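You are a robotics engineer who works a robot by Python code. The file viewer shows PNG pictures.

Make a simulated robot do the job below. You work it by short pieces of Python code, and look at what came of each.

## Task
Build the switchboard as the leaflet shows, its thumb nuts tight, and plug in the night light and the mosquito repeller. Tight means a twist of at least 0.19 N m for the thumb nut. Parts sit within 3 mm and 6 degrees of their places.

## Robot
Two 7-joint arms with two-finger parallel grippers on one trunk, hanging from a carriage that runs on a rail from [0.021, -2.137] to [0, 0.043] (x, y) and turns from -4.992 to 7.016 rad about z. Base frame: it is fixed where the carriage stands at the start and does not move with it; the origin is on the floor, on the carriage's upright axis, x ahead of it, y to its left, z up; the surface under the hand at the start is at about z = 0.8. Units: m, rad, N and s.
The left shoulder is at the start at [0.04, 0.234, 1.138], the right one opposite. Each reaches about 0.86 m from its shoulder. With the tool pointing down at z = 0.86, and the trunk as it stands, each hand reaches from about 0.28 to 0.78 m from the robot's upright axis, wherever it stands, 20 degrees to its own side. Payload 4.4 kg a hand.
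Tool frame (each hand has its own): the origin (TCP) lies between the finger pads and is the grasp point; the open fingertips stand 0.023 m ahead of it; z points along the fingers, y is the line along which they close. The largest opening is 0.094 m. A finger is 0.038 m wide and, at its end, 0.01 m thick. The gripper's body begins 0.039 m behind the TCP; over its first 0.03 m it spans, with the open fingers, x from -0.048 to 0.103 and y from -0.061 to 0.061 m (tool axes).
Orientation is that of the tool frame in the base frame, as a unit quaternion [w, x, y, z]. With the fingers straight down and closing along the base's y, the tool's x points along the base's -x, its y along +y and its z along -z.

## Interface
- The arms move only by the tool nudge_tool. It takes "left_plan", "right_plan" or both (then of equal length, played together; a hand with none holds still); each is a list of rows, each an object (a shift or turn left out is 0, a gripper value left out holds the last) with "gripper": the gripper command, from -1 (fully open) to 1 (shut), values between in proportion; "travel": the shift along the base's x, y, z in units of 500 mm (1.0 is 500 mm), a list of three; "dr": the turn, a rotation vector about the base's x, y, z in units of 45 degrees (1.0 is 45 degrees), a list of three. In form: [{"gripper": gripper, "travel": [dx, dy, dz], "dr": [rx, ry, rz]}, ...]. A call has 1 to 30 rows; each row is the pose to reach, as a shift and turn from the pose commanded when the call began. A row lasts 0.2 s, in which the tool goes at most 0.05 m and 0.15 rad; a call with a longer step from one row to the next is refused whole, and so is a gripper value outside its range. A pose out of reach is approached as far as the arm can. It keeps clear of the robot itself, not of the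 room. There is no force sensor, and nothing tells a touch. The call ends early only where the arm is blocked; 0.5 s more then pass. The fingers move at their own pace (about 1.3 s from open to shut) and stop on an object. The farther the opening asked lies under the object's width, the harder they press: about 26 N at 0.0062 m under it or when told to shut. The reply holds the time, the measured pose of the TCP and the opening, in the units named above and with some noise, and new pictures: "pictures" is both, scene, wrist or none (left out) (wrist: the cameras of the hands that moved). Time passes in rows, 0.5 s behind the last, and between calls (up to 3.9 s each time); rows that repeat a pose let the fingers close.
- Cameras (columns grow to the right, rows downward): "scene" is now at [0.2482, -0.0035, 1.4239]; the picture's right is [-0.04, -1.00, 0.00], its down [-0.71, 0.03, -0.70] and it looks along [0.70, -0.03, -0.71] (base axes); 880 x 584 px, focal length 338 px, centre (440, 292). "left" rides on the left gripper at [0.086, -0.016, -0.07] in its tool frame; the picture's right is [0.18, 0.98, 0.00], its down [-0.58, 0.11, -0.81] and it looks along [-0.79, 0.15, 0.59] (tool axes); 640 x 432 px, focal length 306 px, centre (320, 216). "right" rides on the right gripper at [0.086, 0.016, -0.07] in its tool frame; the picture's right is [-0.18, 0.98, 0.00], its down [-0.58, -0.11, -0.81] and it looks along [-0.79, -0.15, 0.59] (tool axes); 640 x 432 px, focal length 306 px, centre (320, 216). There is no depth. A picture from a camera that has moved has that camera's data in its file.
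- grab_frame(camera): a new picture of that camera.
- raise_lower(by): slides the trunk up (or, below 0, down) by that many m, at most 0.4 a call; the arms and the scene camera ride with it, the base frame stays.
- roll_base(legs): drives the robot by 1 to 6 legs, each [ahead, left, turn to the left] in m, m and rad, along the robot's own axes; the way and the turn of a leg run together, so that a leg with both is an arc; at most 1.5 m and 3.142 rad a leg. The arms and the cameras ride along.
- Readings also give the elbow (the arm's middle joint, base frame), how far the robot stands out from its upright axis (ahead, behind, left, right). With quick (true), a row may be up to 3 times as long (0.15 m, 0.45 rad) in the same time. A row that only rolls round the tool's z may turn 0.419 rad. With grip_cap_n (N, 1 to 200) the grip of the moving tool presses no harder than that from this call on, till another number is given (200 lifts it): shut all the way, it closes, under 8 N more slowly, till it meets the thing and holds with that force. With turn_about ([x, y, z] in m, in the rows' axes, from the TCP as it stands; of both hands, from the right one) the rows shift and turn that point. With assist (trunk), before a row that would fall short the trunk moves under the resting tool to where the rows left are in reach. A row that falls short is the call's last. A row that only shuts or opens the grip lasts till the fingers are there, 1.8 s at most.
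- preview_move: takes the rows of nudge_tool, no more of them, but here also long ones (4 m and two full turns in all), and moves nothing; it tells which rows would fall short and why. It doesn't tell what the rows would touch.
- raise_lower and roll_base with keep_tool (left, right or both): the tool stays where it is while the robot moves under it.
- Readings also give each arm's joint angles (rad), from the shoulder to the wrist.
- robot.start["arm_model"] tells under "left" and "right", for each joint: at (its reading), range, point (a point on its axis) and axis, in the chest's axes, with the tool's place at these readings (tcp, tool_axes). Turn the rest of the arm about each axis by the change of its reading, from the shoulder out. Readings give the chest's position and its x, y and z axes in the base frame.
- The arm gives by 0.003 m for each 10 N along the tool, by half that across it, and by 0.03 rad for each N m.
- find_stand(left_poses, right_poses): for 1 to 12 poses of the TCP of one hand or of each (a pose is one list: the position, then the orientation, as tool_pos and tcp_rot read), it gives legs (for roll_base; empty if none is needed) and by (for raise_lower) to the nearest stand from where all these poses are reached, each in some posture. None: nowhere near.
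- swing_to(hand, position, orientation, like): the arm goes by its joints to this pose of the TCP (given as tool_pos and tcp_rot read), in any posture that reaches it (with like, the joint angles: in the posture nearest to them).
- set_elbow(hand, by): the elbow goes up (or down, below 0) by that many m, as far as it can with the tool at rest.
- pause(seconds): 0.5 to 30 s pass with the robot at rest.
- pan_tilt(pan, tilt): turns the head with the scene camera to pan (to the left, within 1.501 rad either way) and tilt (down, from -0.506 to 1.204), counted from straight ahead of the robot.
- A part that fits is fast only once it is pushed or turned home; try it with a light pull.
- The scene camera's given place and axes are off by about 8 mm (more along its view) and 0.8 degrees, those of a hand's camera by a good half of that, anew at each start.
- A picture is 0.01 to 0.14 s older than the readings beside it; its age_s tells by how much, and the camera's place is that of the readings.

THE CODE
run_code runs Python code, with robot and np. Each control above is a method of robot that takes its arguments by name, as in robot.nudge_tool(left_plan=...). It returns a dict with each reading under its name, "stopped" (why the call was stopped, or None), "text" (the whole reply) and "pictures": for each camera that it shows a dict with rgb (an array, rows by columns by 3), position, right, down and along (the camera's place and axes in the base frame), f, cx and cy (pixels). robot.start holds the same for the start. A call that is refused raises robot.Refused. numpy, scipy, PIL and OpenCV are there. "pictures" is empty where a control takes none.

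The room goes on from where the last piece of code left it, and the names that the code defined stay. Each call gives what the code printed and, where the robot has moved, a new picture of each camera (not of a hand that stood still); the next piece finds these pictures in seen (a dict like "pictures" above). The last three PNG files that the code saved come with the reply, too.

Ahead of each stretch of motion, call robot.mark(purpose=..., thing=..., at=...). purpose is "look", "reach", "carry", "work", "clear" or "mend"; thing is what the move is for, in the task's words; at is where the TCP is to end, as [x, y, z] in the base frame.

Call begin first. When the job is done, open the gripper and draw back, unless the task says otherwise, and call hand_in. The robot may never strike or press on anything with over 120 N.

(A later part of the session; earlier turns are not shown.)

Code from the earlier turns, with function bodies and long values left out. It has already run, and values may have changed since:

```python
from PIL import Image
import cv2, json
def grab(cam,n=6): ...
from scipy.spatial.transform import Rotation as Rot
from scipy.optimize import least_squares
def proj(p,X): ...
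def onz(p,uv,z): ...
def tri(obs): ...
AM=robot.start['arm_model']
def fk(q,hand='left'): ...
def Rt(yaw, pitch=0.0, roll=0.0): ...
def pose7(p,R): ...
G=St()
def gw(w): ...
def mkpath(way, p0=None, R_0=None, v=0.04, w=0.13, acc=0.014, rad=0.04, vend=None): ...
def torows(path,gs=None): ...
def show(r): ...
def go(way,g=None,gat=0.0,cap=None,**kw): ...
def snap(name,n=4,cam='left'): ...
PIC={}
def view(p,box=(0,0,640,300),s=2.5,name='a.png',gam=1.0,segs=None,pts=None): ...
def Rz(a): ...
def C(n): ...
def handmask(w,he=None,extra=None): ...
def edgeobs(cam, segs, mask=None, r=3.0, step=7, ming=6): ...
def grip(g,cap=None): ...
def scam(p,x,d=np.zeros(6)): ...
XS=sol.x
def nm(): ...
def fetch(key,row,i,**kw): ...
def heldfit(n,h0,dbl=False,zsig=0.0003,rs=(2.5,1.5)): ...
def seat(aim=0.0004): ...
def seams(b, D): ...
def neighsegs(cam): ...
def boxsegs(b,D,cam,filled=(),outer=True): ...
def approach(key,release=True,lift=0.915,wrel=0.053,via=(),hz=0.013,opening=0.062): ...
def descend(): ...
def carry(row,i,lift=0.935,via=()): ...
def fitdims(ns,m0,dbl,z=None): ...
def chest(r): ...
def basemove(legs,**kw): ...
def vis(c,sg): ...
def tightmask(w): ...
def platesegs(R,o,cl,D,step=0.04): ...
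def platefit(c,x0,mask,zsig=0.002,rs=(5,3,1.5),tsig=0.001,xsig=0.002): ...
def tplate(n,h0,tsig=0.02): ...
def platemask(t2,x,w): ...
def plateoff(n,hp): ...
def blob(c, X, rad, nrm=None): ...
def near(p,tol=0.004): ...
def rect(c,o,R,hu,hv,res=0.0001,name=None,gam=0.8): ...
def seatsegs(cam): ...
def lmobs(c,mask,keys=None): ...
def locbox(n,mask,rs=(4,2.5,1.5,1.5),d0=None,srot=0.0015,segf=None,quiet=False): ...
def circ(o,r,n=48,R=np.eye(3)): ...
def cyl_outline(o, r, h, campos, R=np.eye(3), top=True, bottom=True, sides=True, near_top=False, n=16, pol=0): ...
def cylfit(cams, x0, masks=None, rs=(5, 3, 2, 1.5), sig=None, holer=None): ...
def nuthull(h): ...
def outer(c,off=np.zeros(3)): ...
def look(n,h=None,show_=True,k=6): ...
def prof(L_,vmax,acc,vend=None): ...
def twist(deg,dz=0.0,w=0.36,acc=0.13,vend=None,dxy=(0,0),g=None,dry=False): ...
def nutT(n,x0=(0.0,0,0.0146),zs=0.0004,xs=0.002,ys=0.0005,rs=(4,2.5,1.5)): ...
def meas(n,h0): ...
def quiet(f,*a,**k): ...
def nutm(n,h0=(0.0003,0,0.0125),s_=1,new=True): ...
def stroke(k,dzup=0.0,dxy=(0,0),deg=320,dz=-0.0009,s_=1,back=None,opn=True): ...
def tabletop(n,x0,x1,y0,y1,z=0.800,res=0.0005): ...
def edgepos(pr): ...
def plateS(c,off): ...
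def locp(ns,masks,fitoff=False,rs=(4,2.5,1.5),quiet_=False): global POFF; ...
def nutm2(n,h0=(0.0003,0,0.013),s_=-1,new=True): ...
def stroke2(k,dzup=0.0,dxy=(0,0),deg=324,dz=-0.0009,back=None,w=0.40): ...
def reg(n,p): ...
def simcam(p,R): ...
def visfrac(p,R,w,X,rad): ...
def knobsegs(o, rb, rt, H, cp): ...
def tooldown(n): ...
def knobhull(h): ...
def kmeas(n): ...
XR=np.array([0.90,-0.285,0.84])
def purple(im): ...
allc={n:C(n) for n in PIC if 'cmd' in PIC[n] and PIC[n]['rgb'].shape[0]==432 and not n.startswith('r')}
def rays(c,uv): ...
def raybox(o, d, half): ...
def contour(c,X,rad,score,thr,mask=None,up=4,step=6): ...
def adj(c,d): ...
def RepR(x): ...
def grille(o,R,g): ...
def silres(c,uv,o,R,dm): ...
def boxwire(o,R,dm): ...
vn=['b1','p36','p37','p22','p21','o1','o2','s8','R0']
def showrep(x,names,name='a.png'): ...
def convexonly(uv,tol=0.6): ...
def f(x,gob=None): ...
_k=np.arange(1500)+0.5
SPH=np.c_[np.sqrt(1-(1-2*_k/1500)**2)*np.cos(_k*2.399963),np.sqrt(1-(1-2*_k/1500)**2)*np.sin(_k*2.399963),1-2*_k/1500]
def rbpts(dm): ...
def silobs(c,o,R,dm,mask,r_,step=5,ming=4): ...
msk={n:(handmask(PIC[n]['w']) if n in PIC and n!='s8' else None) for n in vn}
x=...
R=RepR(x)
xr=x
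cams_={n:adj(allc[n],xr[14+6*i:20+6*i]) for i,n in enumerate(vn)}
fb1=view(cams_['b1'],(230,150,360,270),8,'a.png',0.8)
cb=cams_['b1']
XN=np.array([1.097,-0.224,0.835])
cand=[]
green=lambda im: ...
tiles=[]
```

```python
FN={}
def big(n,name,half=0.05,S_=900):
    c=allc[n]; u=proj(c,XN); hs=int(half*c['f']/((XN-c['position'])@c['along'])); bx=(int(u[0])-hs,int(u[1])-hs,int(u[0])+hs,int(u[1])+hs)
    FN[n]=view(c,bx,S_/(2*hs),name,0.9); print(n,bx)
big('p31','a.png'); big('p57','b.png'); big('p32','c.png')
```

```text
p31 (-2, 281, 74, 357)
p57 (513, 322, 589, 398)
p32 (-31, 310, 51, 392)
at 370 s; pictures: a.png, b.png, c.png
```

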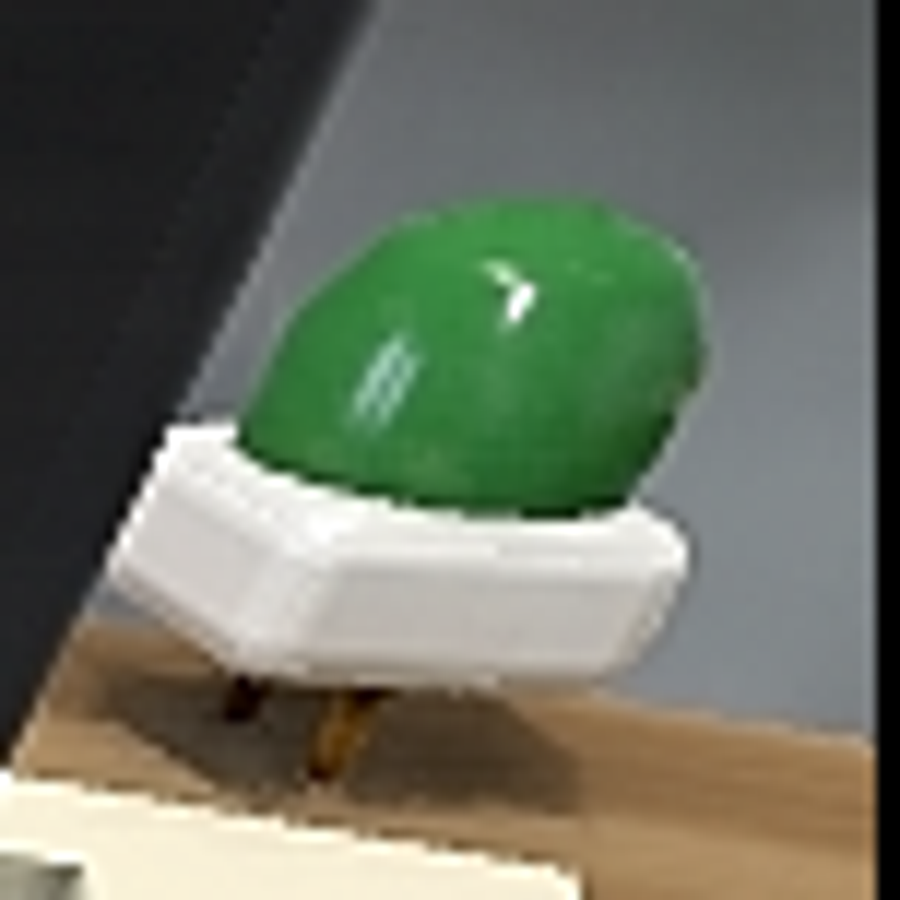

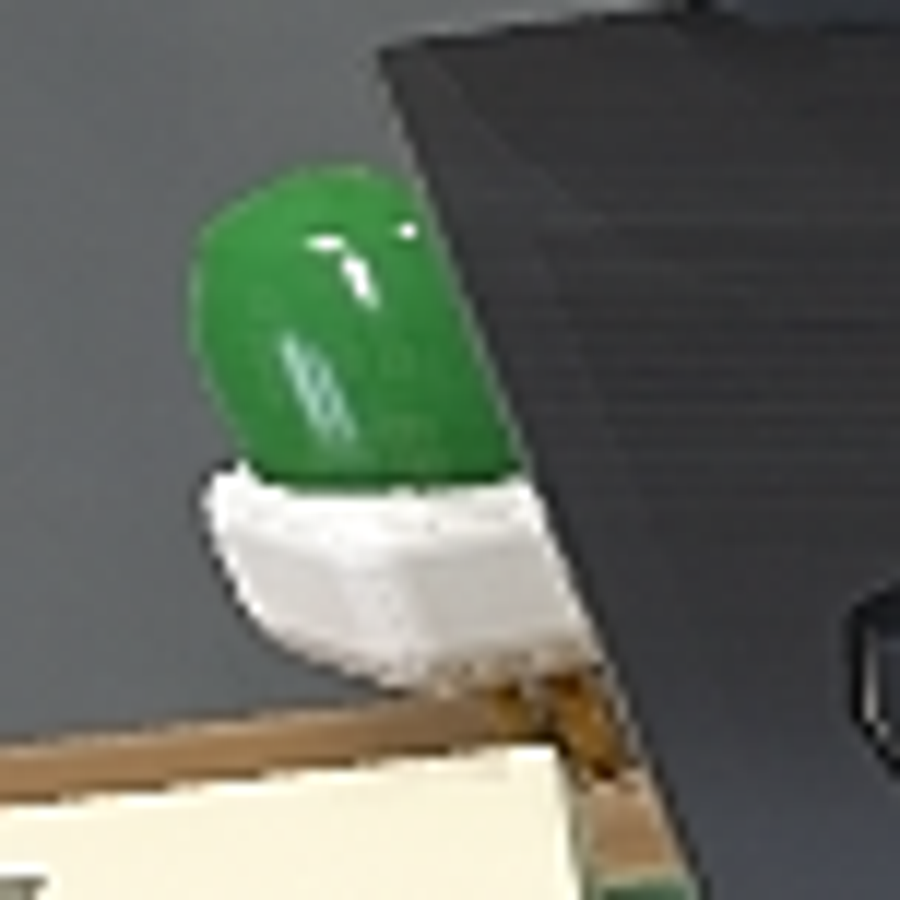

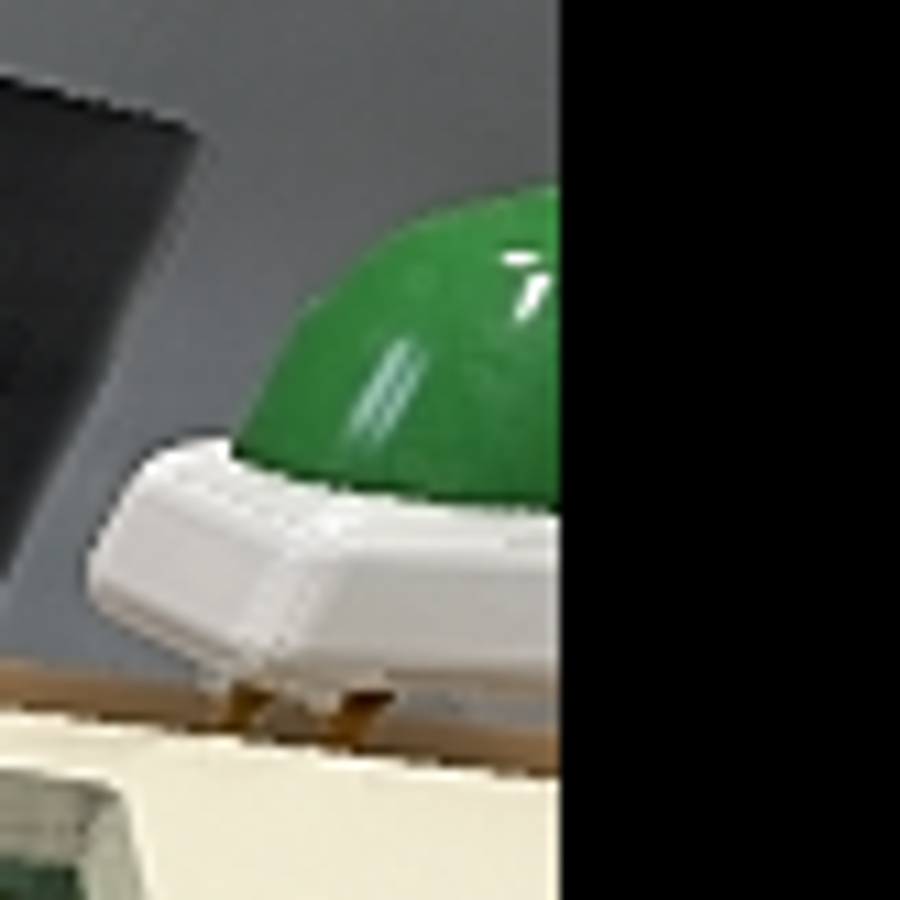

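```python
allc['p31']=C('p31')
t1=onz(allc['p31'],FN['p31'](320,780),0.800); t2=onz(allc['p31'],FN['p31'](233,718),0.800); print('pin tips',t1,t2,np.linalg.norm(t1-t2),np.degrees(np.arctan2(*(t2-t1)[1::-1])))
print(tri([(allc['p31'],FN['p31'](320,775)),(allc['p57'],FN['p57'](607,775))]))
# model: o = centre of the base's underside; nd=(a,b,hb,rb,rd,hc)
def nlparts(nd):
    base=rbpts(nd[:4])+[0,0,nd[2]]
    up=SPH[SPH[:,2]>0]; a=np.arange(48)*np.pi/24
    dome=np.r_[up*nd[4]+[0,0,nd[2]+nd[5]],np.c_[nd[4]*np.cos(a),nd[4]*np.sin(a),np.full(48,nd[2])]]
    return base,dome
def hullobs(c,P_,mask,r_,step=5,ming=4,gap=3.2):
    uv=proj(c,P_); hl=cv2.convexHull(uv.astype(np.float32),returnPoints=False)[:,0]; keep=[hl[0]]
    for i in hl[1:]:
        if np.linalg.norm(uv[i]-uv[keep[-1]])>max(gap,4.05): keep.append(i)
    cen=P_.mean(0); S_=[(P_[a],P_[b],(P_[a]+P_[b])/2-cen,0) for a,b in zip(keep,keep[1:]+keep[:1])]
    ob=edgeobs(c,S_,mask,r_,step=step,ming=ming); return np.array([a[2] for a in ob]).reshape(-1,2),np.array([S_[a[0]][0]+(S_[a[0]][1]-S_[a[0]][0])*a[1] for a in ob]).reshape(-1,3)
def domeres(c,uv,o,R,nd):
    if len(uv)==0: return np.zeros(0)
    sd,t=raybox(R.T@(c['position']-o)-[0,0,nd[2]+nd[5]/2-0.005],rays(c,uv)@R,np.array([1e-6,1e-6,nd[5]/2+0.005])); return (sd-nd[4])*c['f']/t
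def baseres(c,uv,o,R,nd): return silres(c,uv,o+R[:,2]*nd[2],R,nd[:4]) if len(uv) else np.zeros(0)
def nlobs(c,o,R,nd,mask,r_):
    b,d=nlparts(nd); ub,Xb=hullobs(c,o+b@R.T,mask,r_); ud,Xd=hullobs(c,o+d@R.T,mask,r_)
    if len(ub): ub=ub[domeres(c,proj(c,Xb),o,R,nd)>1.5]
    if len(ud): ud=ud[((Xd-o)@R[:,2]>nd[2]+0.003)]
    return ub,ud
nn=['p31','p32','p56','p57','R0','s8','S0','l2']
nm_={n:(cv2.erode(handmask(PIC[n]['w']),np.ones((3,3),np.uint8)) if n in PIC and n!='s8' else None) for n in nn}
for n in('p31','p32','p56','p57'):
    dark=(allc[n]['rgb'].astype(float).max(2)<62).astype(np.uint8); nm_[n]=cv2.dilate(cv2.morphologyEx(dark,cv2.MORPH_OPEN,np.ones((9,9),np.uint8)),np.ones((7,7),np.uint8))
sgn={n:(np.r_[[0.001]*3,[0.002]*3] if n not in('s8','R0','S0') else np.r_[[0.002]*3,[0.0015]*3] if n!='R0' else np.r_[[0.002]*3,[0.003]*3]) for n in nn}
base0=dict(allc); base0['R0']=cams_['R0']
x=np.r_[1.099,-0.224,0.8155,np.radians(25),0.040,0.040,0.017,0.004,0.0175,0.012,np.zeros(6*len(nn))]; xi=x.copy()
for r_ in(3,2.5,2,1.5,1.5):
    R=Rz(x[3]); ob={n:nlobs(adj(base0[n],x[10+6*i:16+6*i]),x[:3],R,x[4:10],nm_[n],r_*(1 if n[0] in 'pl' else 0.7)) for i,n in enumerate(nn)}
    def f(x):
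        R=Rz(x[3]); out=[]
        for i,n in enumerate(nn):
            d=x[10+6*i:16+6*i]; c=adj(base0[n],d); e=np.r_[baseres(c,ob[n][0],x[:3],R,x[4:10]),domeres(c,ob[n][1],x[:3],R,x[4:10])]/0.5; out+=[e/(1+e**2)**0.3,d/sgn[n]]
        return np.concatenate(out+[(x[4:10]-xi[4:10])/[0.004,0.004,0.004,0.001,0.003,0.005]])
    so=least_squares(f,x,x_scale=0.001,max_nfev=8); x=so.x; print(x[:3],np.degrees(x[3]).round(1),(x[4:10]*1000).round(1),[(len(a),len(b)) for a,b in ob.values()])
print((np.sqrt(np.diag(np.linalg.inv(so.jac.T@so.jac)))[:10]*1000).round(1)); xn_=x.copy()
tiles=[]
for n in['p31','p32','p56','p57','R0','s8']:
    i=nn.index(n); c=adj(base0[n],x[10+6*i:16+6*i]); u=proj(c,XN); hs=int(0.05*c['f']/((XN-c['position'])@c['along'])); bx=(int(u[0])-hs,int(u[1])-hs,int(u[0])+hs,int(u[1])+hs); R=Rz(x[3])
    pins=[(x[:3]+s*0.00955*R[:,0],x[:3]+s*0.00955*R[:,0]-[0,0,x[2]-0.8]) for s in(-1,1)]
    view(c,bx,400/(2*hs),'a.png',1.0,boxwire(x[:3]+[0,0,x[6]],R,x[4:8])+pins,np.r_[ob[n][0],ob[n][1]]); tiles.append(cv2.resize(np.array(Image.open('a.png')),(400,400)))
Image.fromarray(np.vstack([np.hstack(tiles[:3]),np.hstack(tiles[3:6])])).save('a.png')
```

```text
pin tips [ 1.0867 -0.2274  0.8   ] [ 1.1046 -0.2198  0.8   ] 0.019407983520531427 22.98483819605854
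(array([ 1.0874, -0.2274,  0.8007]), [array([-0.2,  0.2]), array([-0. , -0.3])])
[ 1.1015 -0.2245  0.815 ] 27.2 [38.4 38.4 15.8  4.2 17.5 11.9] [(4, 14), (3, 7), (2, 7), (2, 7), (2, 7), (2, 6), (1, 6), (0, 0)]
[ 1.1016 -0.2244  0.8147] 29.0 [38.2 38.2 16.2  4.2 17.5 11.7] [(3, 14), (2, 6), (1, 6), (2, 7), (2, 7), (2, 6), (1, 6), (0, 0)]
[ 1.1016 -0.2245  0.8147] 29.4 [38.2 38.1 16.3  4.2 17.5 11.6] [(3, 14), (2, 7), (1, 6), (2, 7), (2, 7), (2, 6), (1, 6), (0, 0)]
[ 1.1015 -0.2245  0.8147] 29.2 [38.2 38.2 16.2  4.2 17.5 11.7] [(4, 14), (2, 7), (1, 6), (2, 7), (2, 7), (2, 6), (1, 5), (0, 0)]
[ 1.1015 -0.2245  0.8147] 29.2 [38.2 38.2 16.3  4.2 17.5 11.6] [(3, 14), (2, 7), (1, 6), (2, 7), (2, 7), (2, 6), (1, 5), (0, 0)]
[  3.8   0.8   1.6 148.    3.    3.    2.1   0.9   0.3   1.9]
at 370 s; pictures: a.png
```

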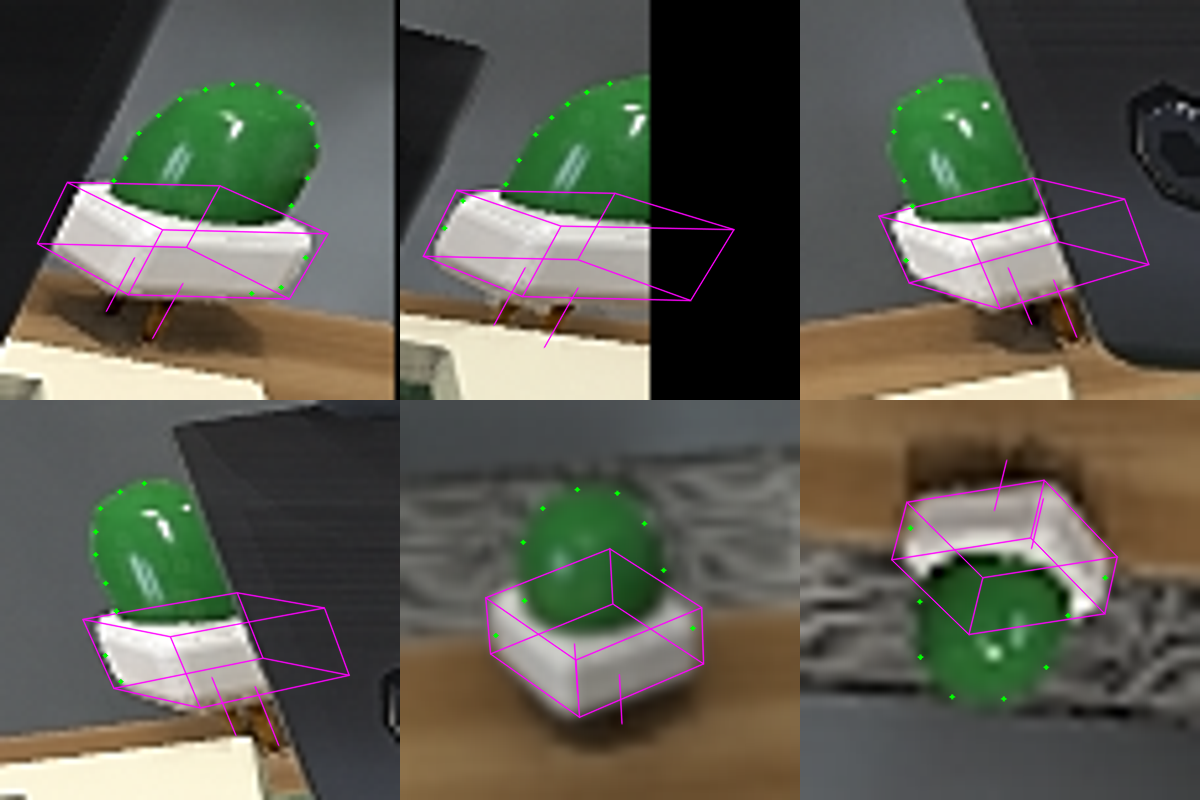

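```python
print(np.array(AM['left']['range']).round(2).tolist()); print(G.last['robot x, y, heading'],G.last['chest position'],G.last['trunk travel left (down, up)'],G.last['stands out'],G.last['right_tool_pos'],G.last['right_elbow'])
NL=np.array([1.100,-0.2243,0.815])
def Rtop(phi,t): return Rt(phi+180,-t)
def nlgrasp(phi,t,beyond=0.002,up=0.0175):
    R=Rtop(phi,t); hd=np.array([np.cos(np.radians(phi)),np.sin(np.radians(phi)),0]); corner=NL+hd*beyond+[0,0,up]
    return corner-R@np.array([-0.019,0,0.023]),R
for phi in(0,10,20,27):
    for t in(55,60,65,70,75,80):
        p,R=nlgrasp(phi,t); wr=p-0.162*R[:,2]
        r=robot.find_stand(left_poses=[pose7(p,R)])
        print(phi,t,p.round(3),'wrist',wr.round(3),r['text'][:160])
```

```text
[[-1.15, 2.97], [-0.4, 2.57], [-2.57, 2.57], [0.03, 2.51], [-2.86, 2.86], [-2.01, 2.01], [-3.0, 3.0]]
[0.001, 0.0033, -1.018] [-0.0004, -0.0013, 1.0469] [-0.186, 0.584] [0.646, 0.25, 0.834, 0.479] [0.1495, -0.6031, 1.0559] [-0.1371, -0.5326, 1.0776]
0 55 [ 1.094 -0.224  0.861] wrist [ 0.961 -0.224  0.954] legs: None
by: None
0 60 [ 1.092 -0.224  0.86 ] wrist [ 0.951 -0.224  0.941] legs: None
by: None
0 65 [ 1.089 -0.224  0.859] wrist [ 0.942 -0.224  0.928] legs: None
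by: None
0 70 [ 1.087 -0.224  0.858] wrist [ 0.935 -0.224  0.914] legs: None
by: None
0 75 [ 1.085 -0.224  0.857] wrist [ 0.928 -0.224  0.899] legs: None
by: None
0 80 [ 1.083 -0.224  0.855] wrist [ 0.923 -0.224  0.883] legs: None
by: None
10 55 [ 1.094 -0.225  0.861] wrist [ 0.963 -0.248  0.954] legs: None
by: None
10 60 [ 1.092 -0.226  0.86 ] wrist [ 0.954 -0.25   0.941] legs: None
by: None
10 65 [ 1.089 -0.226  0.859] wrist [ 0.945 -0.252  0.928] legs: None
by: None
10 70 [ 1.087 -0.227  0.858] wrist [ 0.937 -0.253  0.914] legs: None
by: None
10 75 [ 1.085 -0.227  0.857] wrist [ 0.931 -0.254  0.899] legs: None
by: None
10 80 [ 1.083 -0.227  0.855] wrist [ 0.926 -0.255  0.883] legs: None
by: None
20 55 [ 1.094 -0.226  0.861] wrist [ 0.97  -0.272  0.954] legs: None
by: None
20 60 [ 1.092 -0.227  0.86 ] wrist [ 0.96  -0.275  0.941] legs: None
by: None
20 65 [ 1.09  -0.228  0.859] wrist [ 0.952 -0.278  0.928] legs: None
by: None
20 70 [ 1.088 -0.229  0.858] wrist [ 0.945 -0.281  0.914] legs: None
by: None
20 75 [ 1.086 -0.23   0.857] wrist [ 0.939 -0.283  0.899] legs: None
by: None
20 80 [ 1.084 -0.23   0.855] wrist [ 0.934 -0.285  0.883] legs: None
by: None
27 55 [ 1.095 -0.227  0.861] wrist [ 0.976 -0.287  0.954] legs: None
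by: None
27 60 [ 1.092 -0.228  0.86 ] wrist [ 0.967 -0.292  0.941] legs: None
by: None
27 65 [ 1.09  -0.229  0.859] wrist [ 0.96  -0.296  0.928] legs: None
by: None
27 70 [ 1.088 -0.23   0.858] wrist [ 0.953 -0.299  0.914] legs: None
by: None
27 75 [ 1.086 -0.231  0.857] wrist [ 0.947 -0.302  0.899] legs: None
by: None
27 80 [ 1.085 -0.232  0.855] wrist [ 0.942 -0.305  0.883] legs: None
by: None
at 370 s; pictures: scene
```

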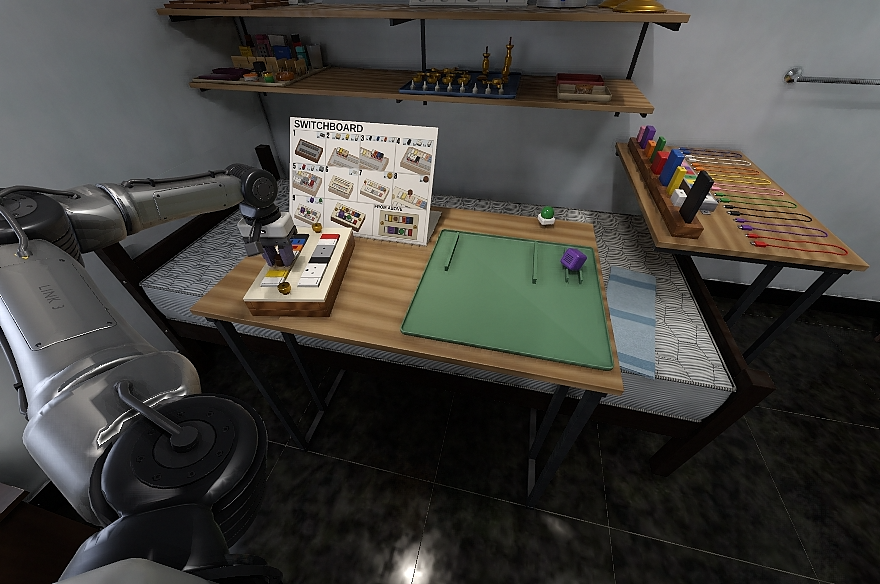

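```python
from scipy.optimize import minimize
q=np.array(G.last['left_joint angles']); t_,R_,pts,axs=fk(q); print(np.round(pts,4)); print(np.round(axs,3)); print(t_)
rg=np.array(AM['left']['range'])
for q4 in(0.03,0.1,0.2,0.3,0.4,0.5):
    qq=np.array([1.2,1.5,-1.4,q4,1.7,0,0]); t_,R_,pts,axs=fk(qq); print(q4,'shoulder',pts[1].round(4),'wrist dist %.4f'%np.linalg.norm(pts[5]-pts[1]),'tcp %.4f'%np.linalg.norm(t_-pts[1]), 'tcp-wrist %.4f'%np.linalg.norm(t_-pts[5]))
# preview: a stretched pose from the present stand
Cc=np.array(G.last['chest position']); Rc=chest(G.last); sh=Cc+Rc@pts[1]; print('shoulder',sh)
def prevpose(p,R,via=None):
    way=([] if via is None else via)+[(p,R)]; rows=torows([(a[0],a[1],0) for a in way]); return robot.preview_move(left_plan=rows)['text']
for D_ in(0.66,0.68,0.69,0.695,0.70,0.703):
    ph=np.radians(-10); wr=sh+D_*np.array([np.cos(ph),np.sin(ph),0]); R=Rtop(-10,72); p=wr+0.162*R[:,2]
    print(D_,prevpose(p,R,[(G.p+[0,0,0.1],Rt(60)),(np.array([0.8,0.1,1.0]),Rt(130,-20))]))
```

```text
[[ 0.04    0.1614  0.    ]
 [ 0.04    0.2343  0.    ]
 [-0.0292  0.3195  0.0244]
 [-0.1679  0.5386  0.0738]
 [-0.1137  0.6313  0.0563]
 [ 0.0431  0.7788  0.0048]
 [ 0.0435  0.7791 -0.0502]]
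[[ 0.    -1.     0.   ]
 [ 0.332  0.     0.943]
 [ 0.615 -0.758 -0.217]
 [-0.321  0.01  -0.947]
 [-0.709 -0.666  0.233]
 [ 0.685 -0.728  0.001]
 [-0.008 -0.006  1.   ]]
[ 0.0444  0.7798 -0.1572]
0.03 shoulder [0.04   0.2343 0.    ] wrist dist 0.7009 tcp 0.8629 tcp-wrist 0.1620
0.1 shoulder [0.04   0.2343 0.    ] wrist dist 0.7023 tcp 0.8642 tcp-wrist 0.1620
0.2 shoulder [0.04   0.2343 0.    ] wrist dist 0.7028 tcp 0.8641 tcp-wrist 0.1620
0.3 shoulder [0.04   0.2343 0.    ] wrist dist 0.7016 tcp 0.8619 tcp-wrist 0.1620
0.4 shoulder [0.04   0.2343 0.    ] wrist dist 0.6986 tcp 0.8576 tcp-wrist 0.1620
0.5 shoulder [0.04   0.2343 0.    ] wrist dist 0.6939 tcp 0.8512 tcp-wrist 0.1620
shoulder [0.2199 0.0879 1.0469]
0.66 left hand would fall short: row 3 (row 3: joint 5, 7 at its end (1 is at the shoulder); short by 0.05 m and 0.244 rad; another posture of the arm reaches the last pose; with assist the robot looks for a place from which the rows are in reach)
0.68 left hand would fall short: row 3 (row 3: joint 5, 7 at its end (1 is at the shoulder); short by 0.054 m and 0.227 rad; another posture of the arm reaches the last pose; with assist the robot looks for a place from which the rows are in reach)
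0.69 left hand would fall short: row 3 (row 3: joint 5, 7 at its end (1 is at the shoulder); short by 0.052 m and 0.227 rad; another posture of the arm reaches the last pose; with assist the robot looks for a place from which the rows are in reach)
0.695 left hand would fall short: row 3 (row 3: joint 5, 7 at its end (1 is at the shoulder); short by 0.05 m and 0.209 rad; another posture of the arm reaches the last pose; with assist the robot looks for a place from which the rows are in reach)
0.7 left hand would fall short: row 3 (row 3: joint 5, 7 at its end (1 is at the shoulder); short by 0.045 m and 0.192 rad; another posture of the arm reaches the last pose; with assist the robot looks for a place from which the rows are in reach)
0.703 left hand would fall short: row 3 (row 3: joint 5, 7 at its end (1 is at the shoulder); short by 0.045 m and 0.192 rad; another posture of the arm reaches the last pose; with assist the robot looks for a place from which the rows are in reach)
at 370 s; pictures: scene
```

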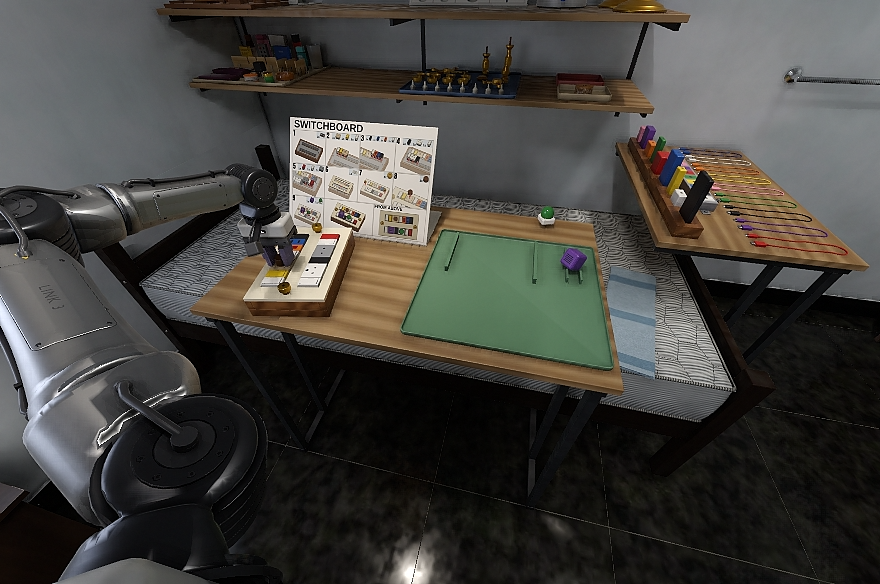

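```python
def chestT(r=None):
    r=G.last if r is None else r; return chest(r),np.array(r['chest position'])
def railx(y): return -0.0004+0.021*(0.0-y)/2.18
def asnow(p,R,st):
    Rn_=Rz(np.radians(st[1])); on=np.array([railx(st[0]),st[0],st[2]]); Rc,oc=chestT(); A=Rc@Rn_.T; return oc+A@(np.array(p)-on),A@R
def fromnow(p,R,st):
    Rn_=Rz(np.radians(st[1])); on=np.array([railx(st[0]),st[0],st[2]]); Rc,oc=chestT(); A=Rn_@Rc.T; return on+A@(np.array(p)-oc),A@R
def prevway(way,n=28):
    path=mkpath(way); path=[path[int(round(i))] for i in np.linspace(0,len(path)-1,min(n,len(path)))]
    return robot.preview_move(left_plan=torows(path))['text']
for phi,t in((-5,66),(-5,68),(-5,70),(-5,72),(-5,75)):
  for zc in(0.93,0.97):
    st=(-0.21,-80.3,zc); pg,Rg_=nlgrasp(phi,t); hd=Rg_[:,2].copy(); hd[2]=0; hd/=np.linalg.norm(hd)
    way=[(G.p+[0,0,0.06],Rt(5)),(G.p+[0.01,-0.02,0.17],Rt(-50))]+[asnow(*a,st) for a in [((0.90,-0.19,0.975),Rt(-130,-25)),(pg-0.06*hd+[0,0,0.07],Rt(phi-180,-t+5)),(pg,Rg_)]]
    wr=pg-0.162*Rg_[:,2]; print(phi,t,zc,'dist %.4f'%np.linalg.norm(wr-[railx(-0.21)+0.2377,-0.21,zc]),prevway(way))
cs=scam(seen['scene'],XS); Rc,oc=chestT(); t_,R_,pts,axs=fk(np.array(G.last['left_joint angles'])); W=oc+pts@Rc.T; AX=axs@Rc.T
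im=np.array(Image.fromarray(cs['rgb'][130:290,190:350]).resize((960,960),Image.BICUBIC)); im=(255*(im/255.)**0.6).astype(np.uint8)
ff=lambda X:tuple(((proj(cs,X)-[190,130])*6).astype(int))
for s in np.arange(-0.06,0.061,0.02): cv2.circle(im,ff(W[5]+s*AX[5]),4,(255,0,0),-1)
for s in np.arange(-0.06,0.061,0.02): cv2.circle(im,ff(W[5]+s*np.cross(AX[5],AX[4])),4,(0,255,0),-1)
for xx in(-0.048,0.048):
    for yy in(-0.061,0.061):
        for zz in(-0.039,-0.069): cv2.circle(im,ff(G.p+G.R@[xx,yy,zz]),4,(0,255,255),-1)
Image.fromarray(im).save('a.png')
```

```text
-5 66 0.93 dist 0.7020 every row is in reach
-5 66 0.97 dist 0.7034 every row is in reach
-5 68 0.93 dist 0.6990 every row is in reach
-5 68 0.97 dist 0.7007 every row is in reach
-5 70 0.93 dist 0.6962 every row is in reach
-5 70 0.97 dist 0.6982 every row is in reach
-5 72 0.93 dist 0.6936 every row is in reach
-5 72 0.97 dist 0.6960 every row is in reach
-5 75 0.93 dist 0.6903 every row is in reach
-5 75 0.97 dist 0.6932 every row is in reach
at 370 s; pictures: scene, a.png
```

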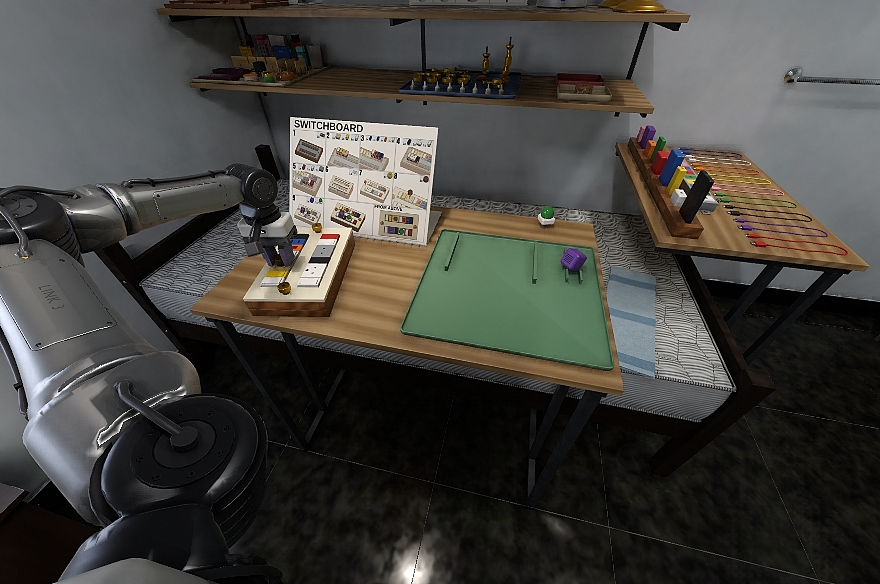

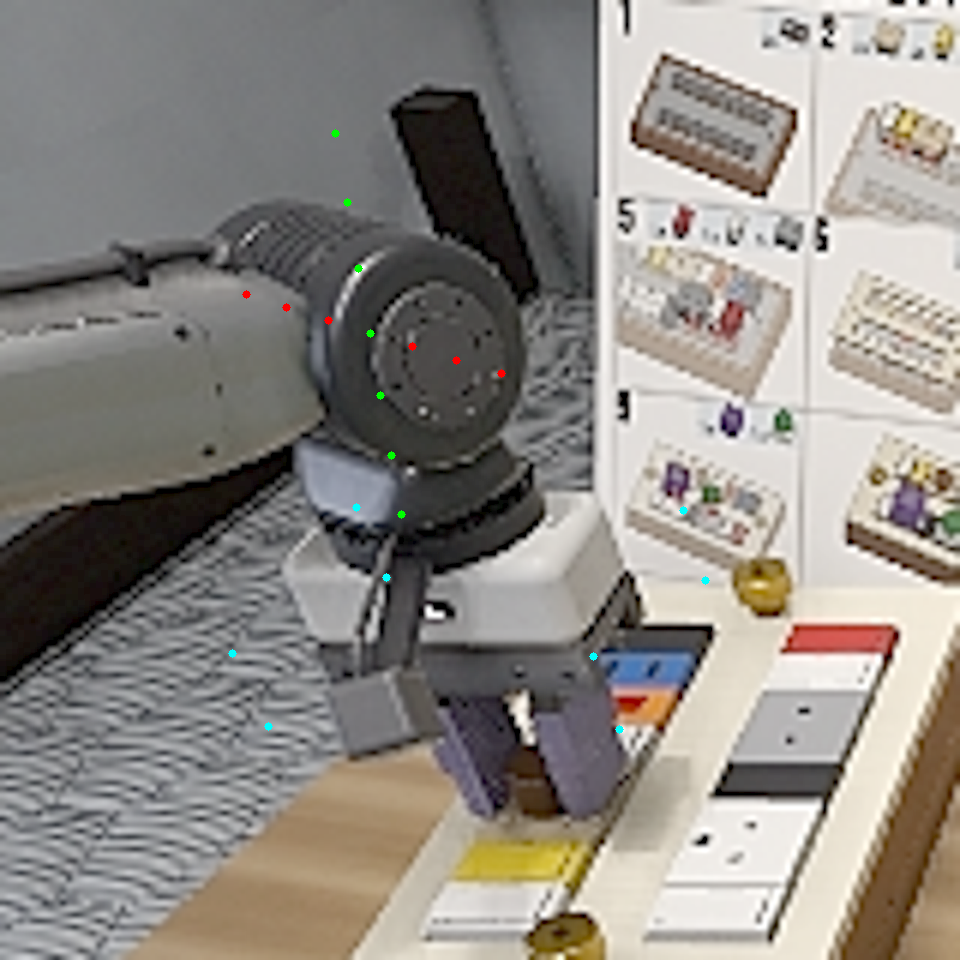

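```python
pr=grab('right',4); st=(-0.21,-80.0,0.96)
rt=np.array(G.last['right_tool_pos']); re=np.array(G.last['right_elbow'])
rt2=fromnow(rt,np.eye(3),st)[0]; re2=fromnow(re,np.eye(3),st)[0]; print(rt,rt2,re,re2,pr['position'],pr['along'])
im=(255*(pr['rgb']/255.)**0.6).astype(np.uint8)
for X,col in((rt2,(255,0,0)),(re2,(0,255,0))):
    for z in(0,0.4,0.8):
        Xz=np.r_[X[:2],z]
        if (Xz-pr['position'])@pr['along']>0.05: cv2.circle(im,tuple(proj(pr,Xz).astype(int)),4,col,-1)
Image.fromarray(im).resize((1280,864)).save('a.png')
# wide views backward from the left hand camera, taken earlier
ims=[]
for n in('k5c','m4c'):
    c=C(n); im=(255*(c['rgb']/255.)**0.6).astype(np.uint8)
    for X,col in((rt2,(255,0,0)),(re2,(0,255,0))):
        for z in(0,0.4,0.8,0.9):
            Xz=np.r_[X[:2],z]
            if (Xz-c['position'])@c['along']>0.05: cv2.circle(im,tuple(proj(c,Xz).astype(int)),4,col,-1)
    ims.append(im[::-1,::-1])
Image.fromarray(np.hstack(ims)).save('b.png')
Image.fromarray((255*(PIC['r1']['rgb']/255.)**0.6).astype(np.uint8)).save('c.png'); print(PIC['r1']['position'],PIC['r1']['along'])
```

```text
[ 0.1495 -0.6031  1.0559] [-0.082  -0.8245  0.969 ] [-0.1371 -0.5326  1.0776] [-0.3221 -0.6529  0.9906] [ 0.118  -0.5208  1.124 ] [ 0.2908 -0.7522 -0.5913]
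[ 0.1169 -0.521   1.1239] [ 0.287  -0.7525 -0.5927]
at 370 s; pictures: a.png, b.png, c.png
```

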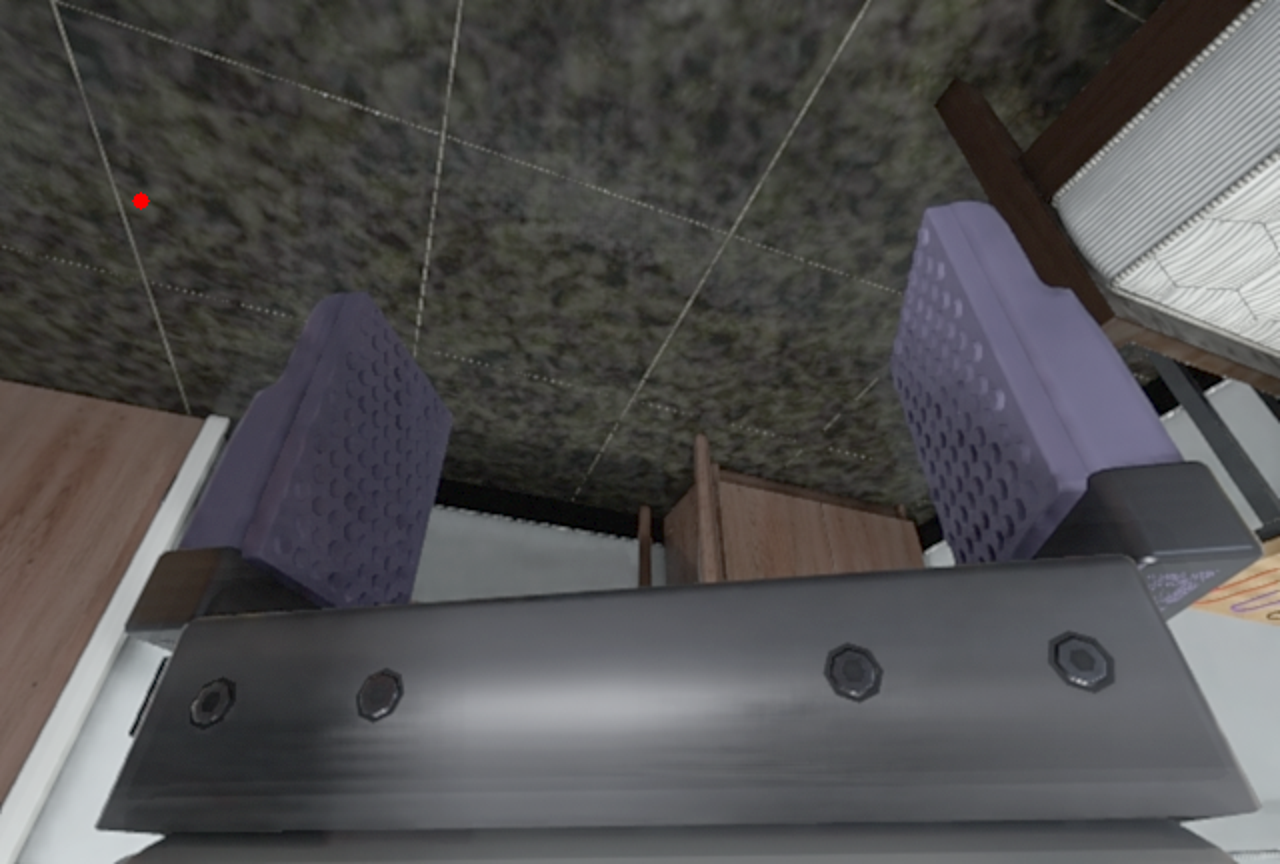

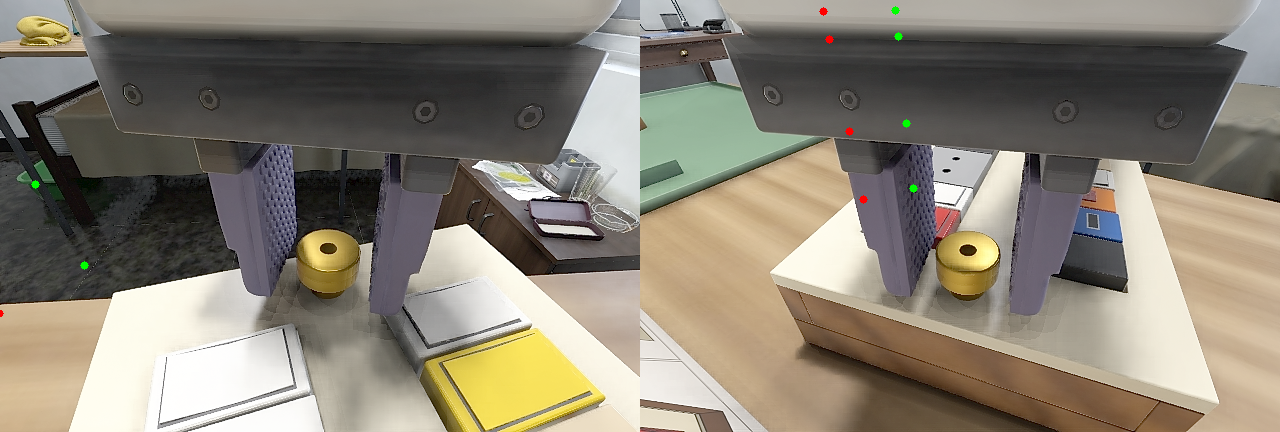

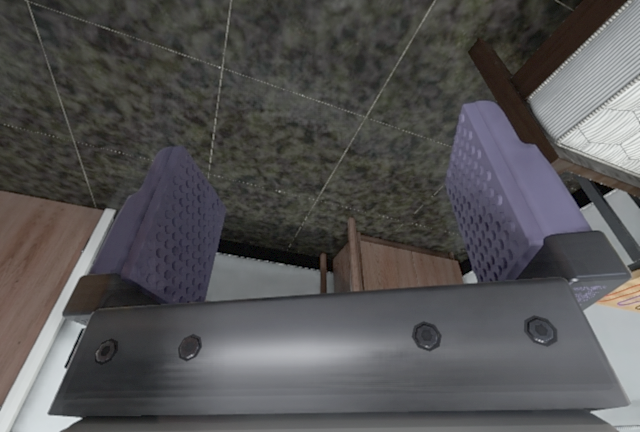

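```python
for uv in[(105,208),(114,210),(0,190),(350,217),(476,42)]: print(uv,onz(pr,np.array(uv,float),0.0).round(2))
c=C('k5c')
for uv in[(640-85,432-222),(640-65,432-235),(640-345,432-185),(640-200,432-175)]: print(uv,onz(c,np.array(uv,float),0.0).round(2))
print(G.last['robot x, y, heading'])
```

```text
(105, 208) [-0.56 -2.34  0.  ]
(114, 210) [-0.52 -2.34  0.  ]
(0, 190) [-1.08 -2.36  0.  ]
(350, 217) [ 0.85 -1.89  0.  ]
(476, 42) [ 0.81 -0.79  0.  ]
(555, 210) [-0.64 -0.83  0.  ]
(575, 197) [-0.54 -0.86  0.  ]
(295, 247) [-0.95  0.57  0.  ]
(440, 257) [-1.13 -0.36  0.  ]
[0.001, 0.0033, -1.018]
at 370 s; pictures: none, as the robot has not moved
```

```python
def Rth(yaw,t,hd):
    h=np.radians(hd); return Rot.from_rotvec(np.radians(t)*np.array([np.sin(h),-np.cos(h),0])).as_matrix()@Rt(yaw)
ST2=(-0.21,-80.3,0.96); PHI,TT=-3,70
pg,Rg_=nlgrasp(PHI,TT); hd=np.array([np.cos(np.radians(PHI)),np.sin(np.radians(PHI)),0])
pA,RA=asnow(pg-0.14*hd+[0,0,0.10],Rg_,ST2); print(pA,np.round(RA,2)); hA=PHI+22
way=[(G.p+[0,0,0.06],Rt(8)),((0.74,0.365,1.02),Rth(-60,22,hA)),((0.81,0.352,1.045),Rth(-115,48,hA)),(pA,RA)]
print(np.degrees(Rot.from_matrix(RA@Rth(hA-180,70,hA).T).magnitude()))
txt=prevway(way); print(txt)
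if 'every row' in txt:
    robot.mark(purpose='clear',thing='knob of the fan regulator',at=[0.6867,0.3733,0.95])
    grip(gw(0.042))
    robot.mark(purpose='reach',thing='night light',at=[float(a) for a in pg])
    go(way,g=gw(0.066),gat=1.0,w=0.145,v=0.04)
    print('elbow',G.last['left_elbow']); snap('c0',6)
```

```text
[0.8784 0.3476 1.0449] [[ 0.32  0.33  0.89]
 [ 0.11 -0.95  0.31]
 [ 0.94  0.   -0.34]]
0.03715543443613283
every row is in reach
t 370.7 stopped None cmd [0.6867 0.3733 0.8903] err mm [-0.1 -1.2  0. ] rot deg [-0.17 -0.59 -0.21] w 0.0416 q [1.23, 2.283, -1.55, 1.552, 1.803, -1.328, 0.475] chest z 1.0473
t 376.4 stopped None cmd [0.8784 0.3476 1.0449] err mm [ 0.2 -0.2  1.1] rot deg [0.18 0.51 0.26] w 0.0656 q [0.955, 2.152, -1.288, 1.491, 0.654, -0.691, -1.674] chest z 1.0484
elbow [0.4265, 0.3857, 1.16]
at 376 s; pictures: scene, left
```

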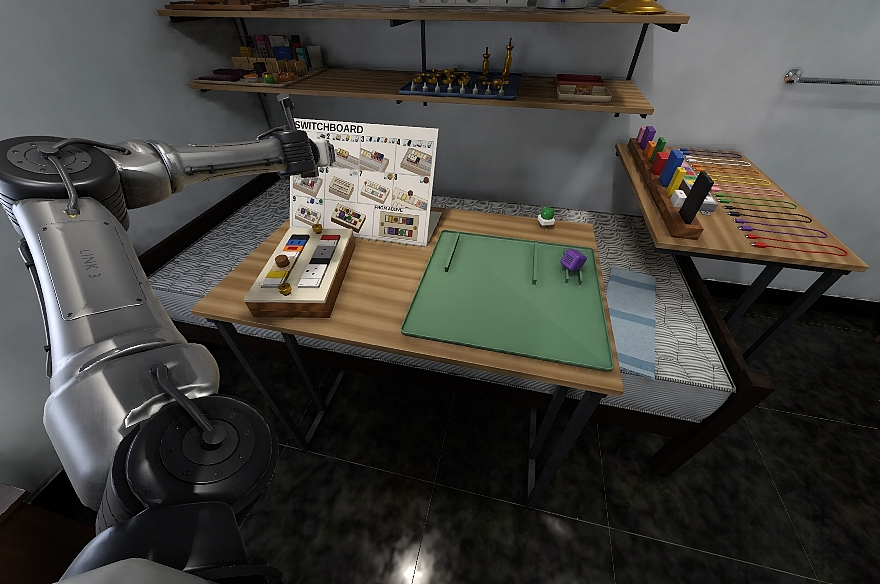

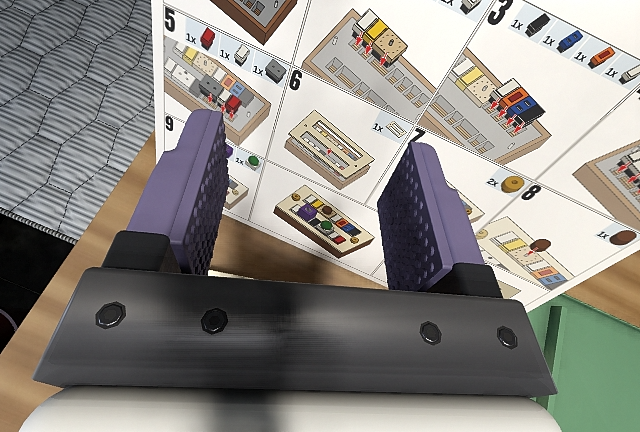

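```python
def legfor(y,hdeg):
    x0,y0,h0=G.last['robot x, y, heading']; th=np.radians(hdeg)-h0; d=np.array([0.021*(y0-y)/2.18,y-y0,0]); l=Rz(-(h0+th/4))@d
    return [[float(l[0]),float(l[1]),float(th)]]
print(legfor(-0.21,-80.3))
robot.mark(purpose='reach',thing='night light',at=[float(a) for a in pg])
r=basemove(legfor(-0.21,-80.3)); print(r['text'][:300])
def trunk(by):
    z0=G.last['left_tool_pos'][2]; c0=G.last['chest position'][2]; r=robot.raise_lower(by=by); G.p=G.p+[0,0,r['chest position'][2]-c0]; G.last=r; show(r); return r
if not r['stopped']:
    trunk(0.96-G.last['chest position'][2]); print('elbow',G.last['left_elbow'],G.last['left_tool_pos'])
    snap('c1',8); c=C('c1'); u=proj(c,NL+[0,0,0.02]); view(c,(int(u[0])-50,max(int(u[1])-50,0),int(u[0])+50,max(int(u[1])-50,0)+100),8,'a.png',0.8)
```

```text
[[0.19232512827054923, -0.09226135122357498, -0.38349938935144645]]
t 378.6 stopped None cmd [ 0.9464 -0.214   1.0449] err mm [0.3 0.3 0.9] rot deg [0.28 0.34 0.44] w 0.0656 q [0.956, 2.152, -1.29, 1.492, 0.651, -0.693, -1.67] chest z 1.049
base [0.0009, -0.2105, -1.395] chest [0.0024, -0.2131, 1.049] yaw -79.92 stands out [0.646, 0.185, 0.966, 0.479]
clock: 378.6
left_tool_pos: [0.9467, -0.2137, 1.0458]
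left_tcp_rot: [0.009, 0.821, -0.017, 0.571]
left_width: 0.0656
left_joint angles: [0.956, 2.152, -1.29, 1.492, 0.651, -0.693, -1.67]
left_elbow: [0.5381, -0.0134, 1.1586]
right_tool_pos: [-0.0814, -0.8288, 1.0544]
right_tcp_rot: [0.0, 0.642, 0.76
t 380.3 stopped None cmd [ 0.9464 -0.214   0.9585] err mm [ 0.5 -1.7 -0.9] rot deg [0.22 0.35 0.54] w 0.0656 q [0.96, 2.15, -1.297, 1.492, 0.646, -0.691, -1.665] chest z 0.9626
elbow [0.5372, -0.0146, 1.074] [0.9469, -0.2157, 0.9576]
at 380 s; pictures: scene, right, left, a.png
```

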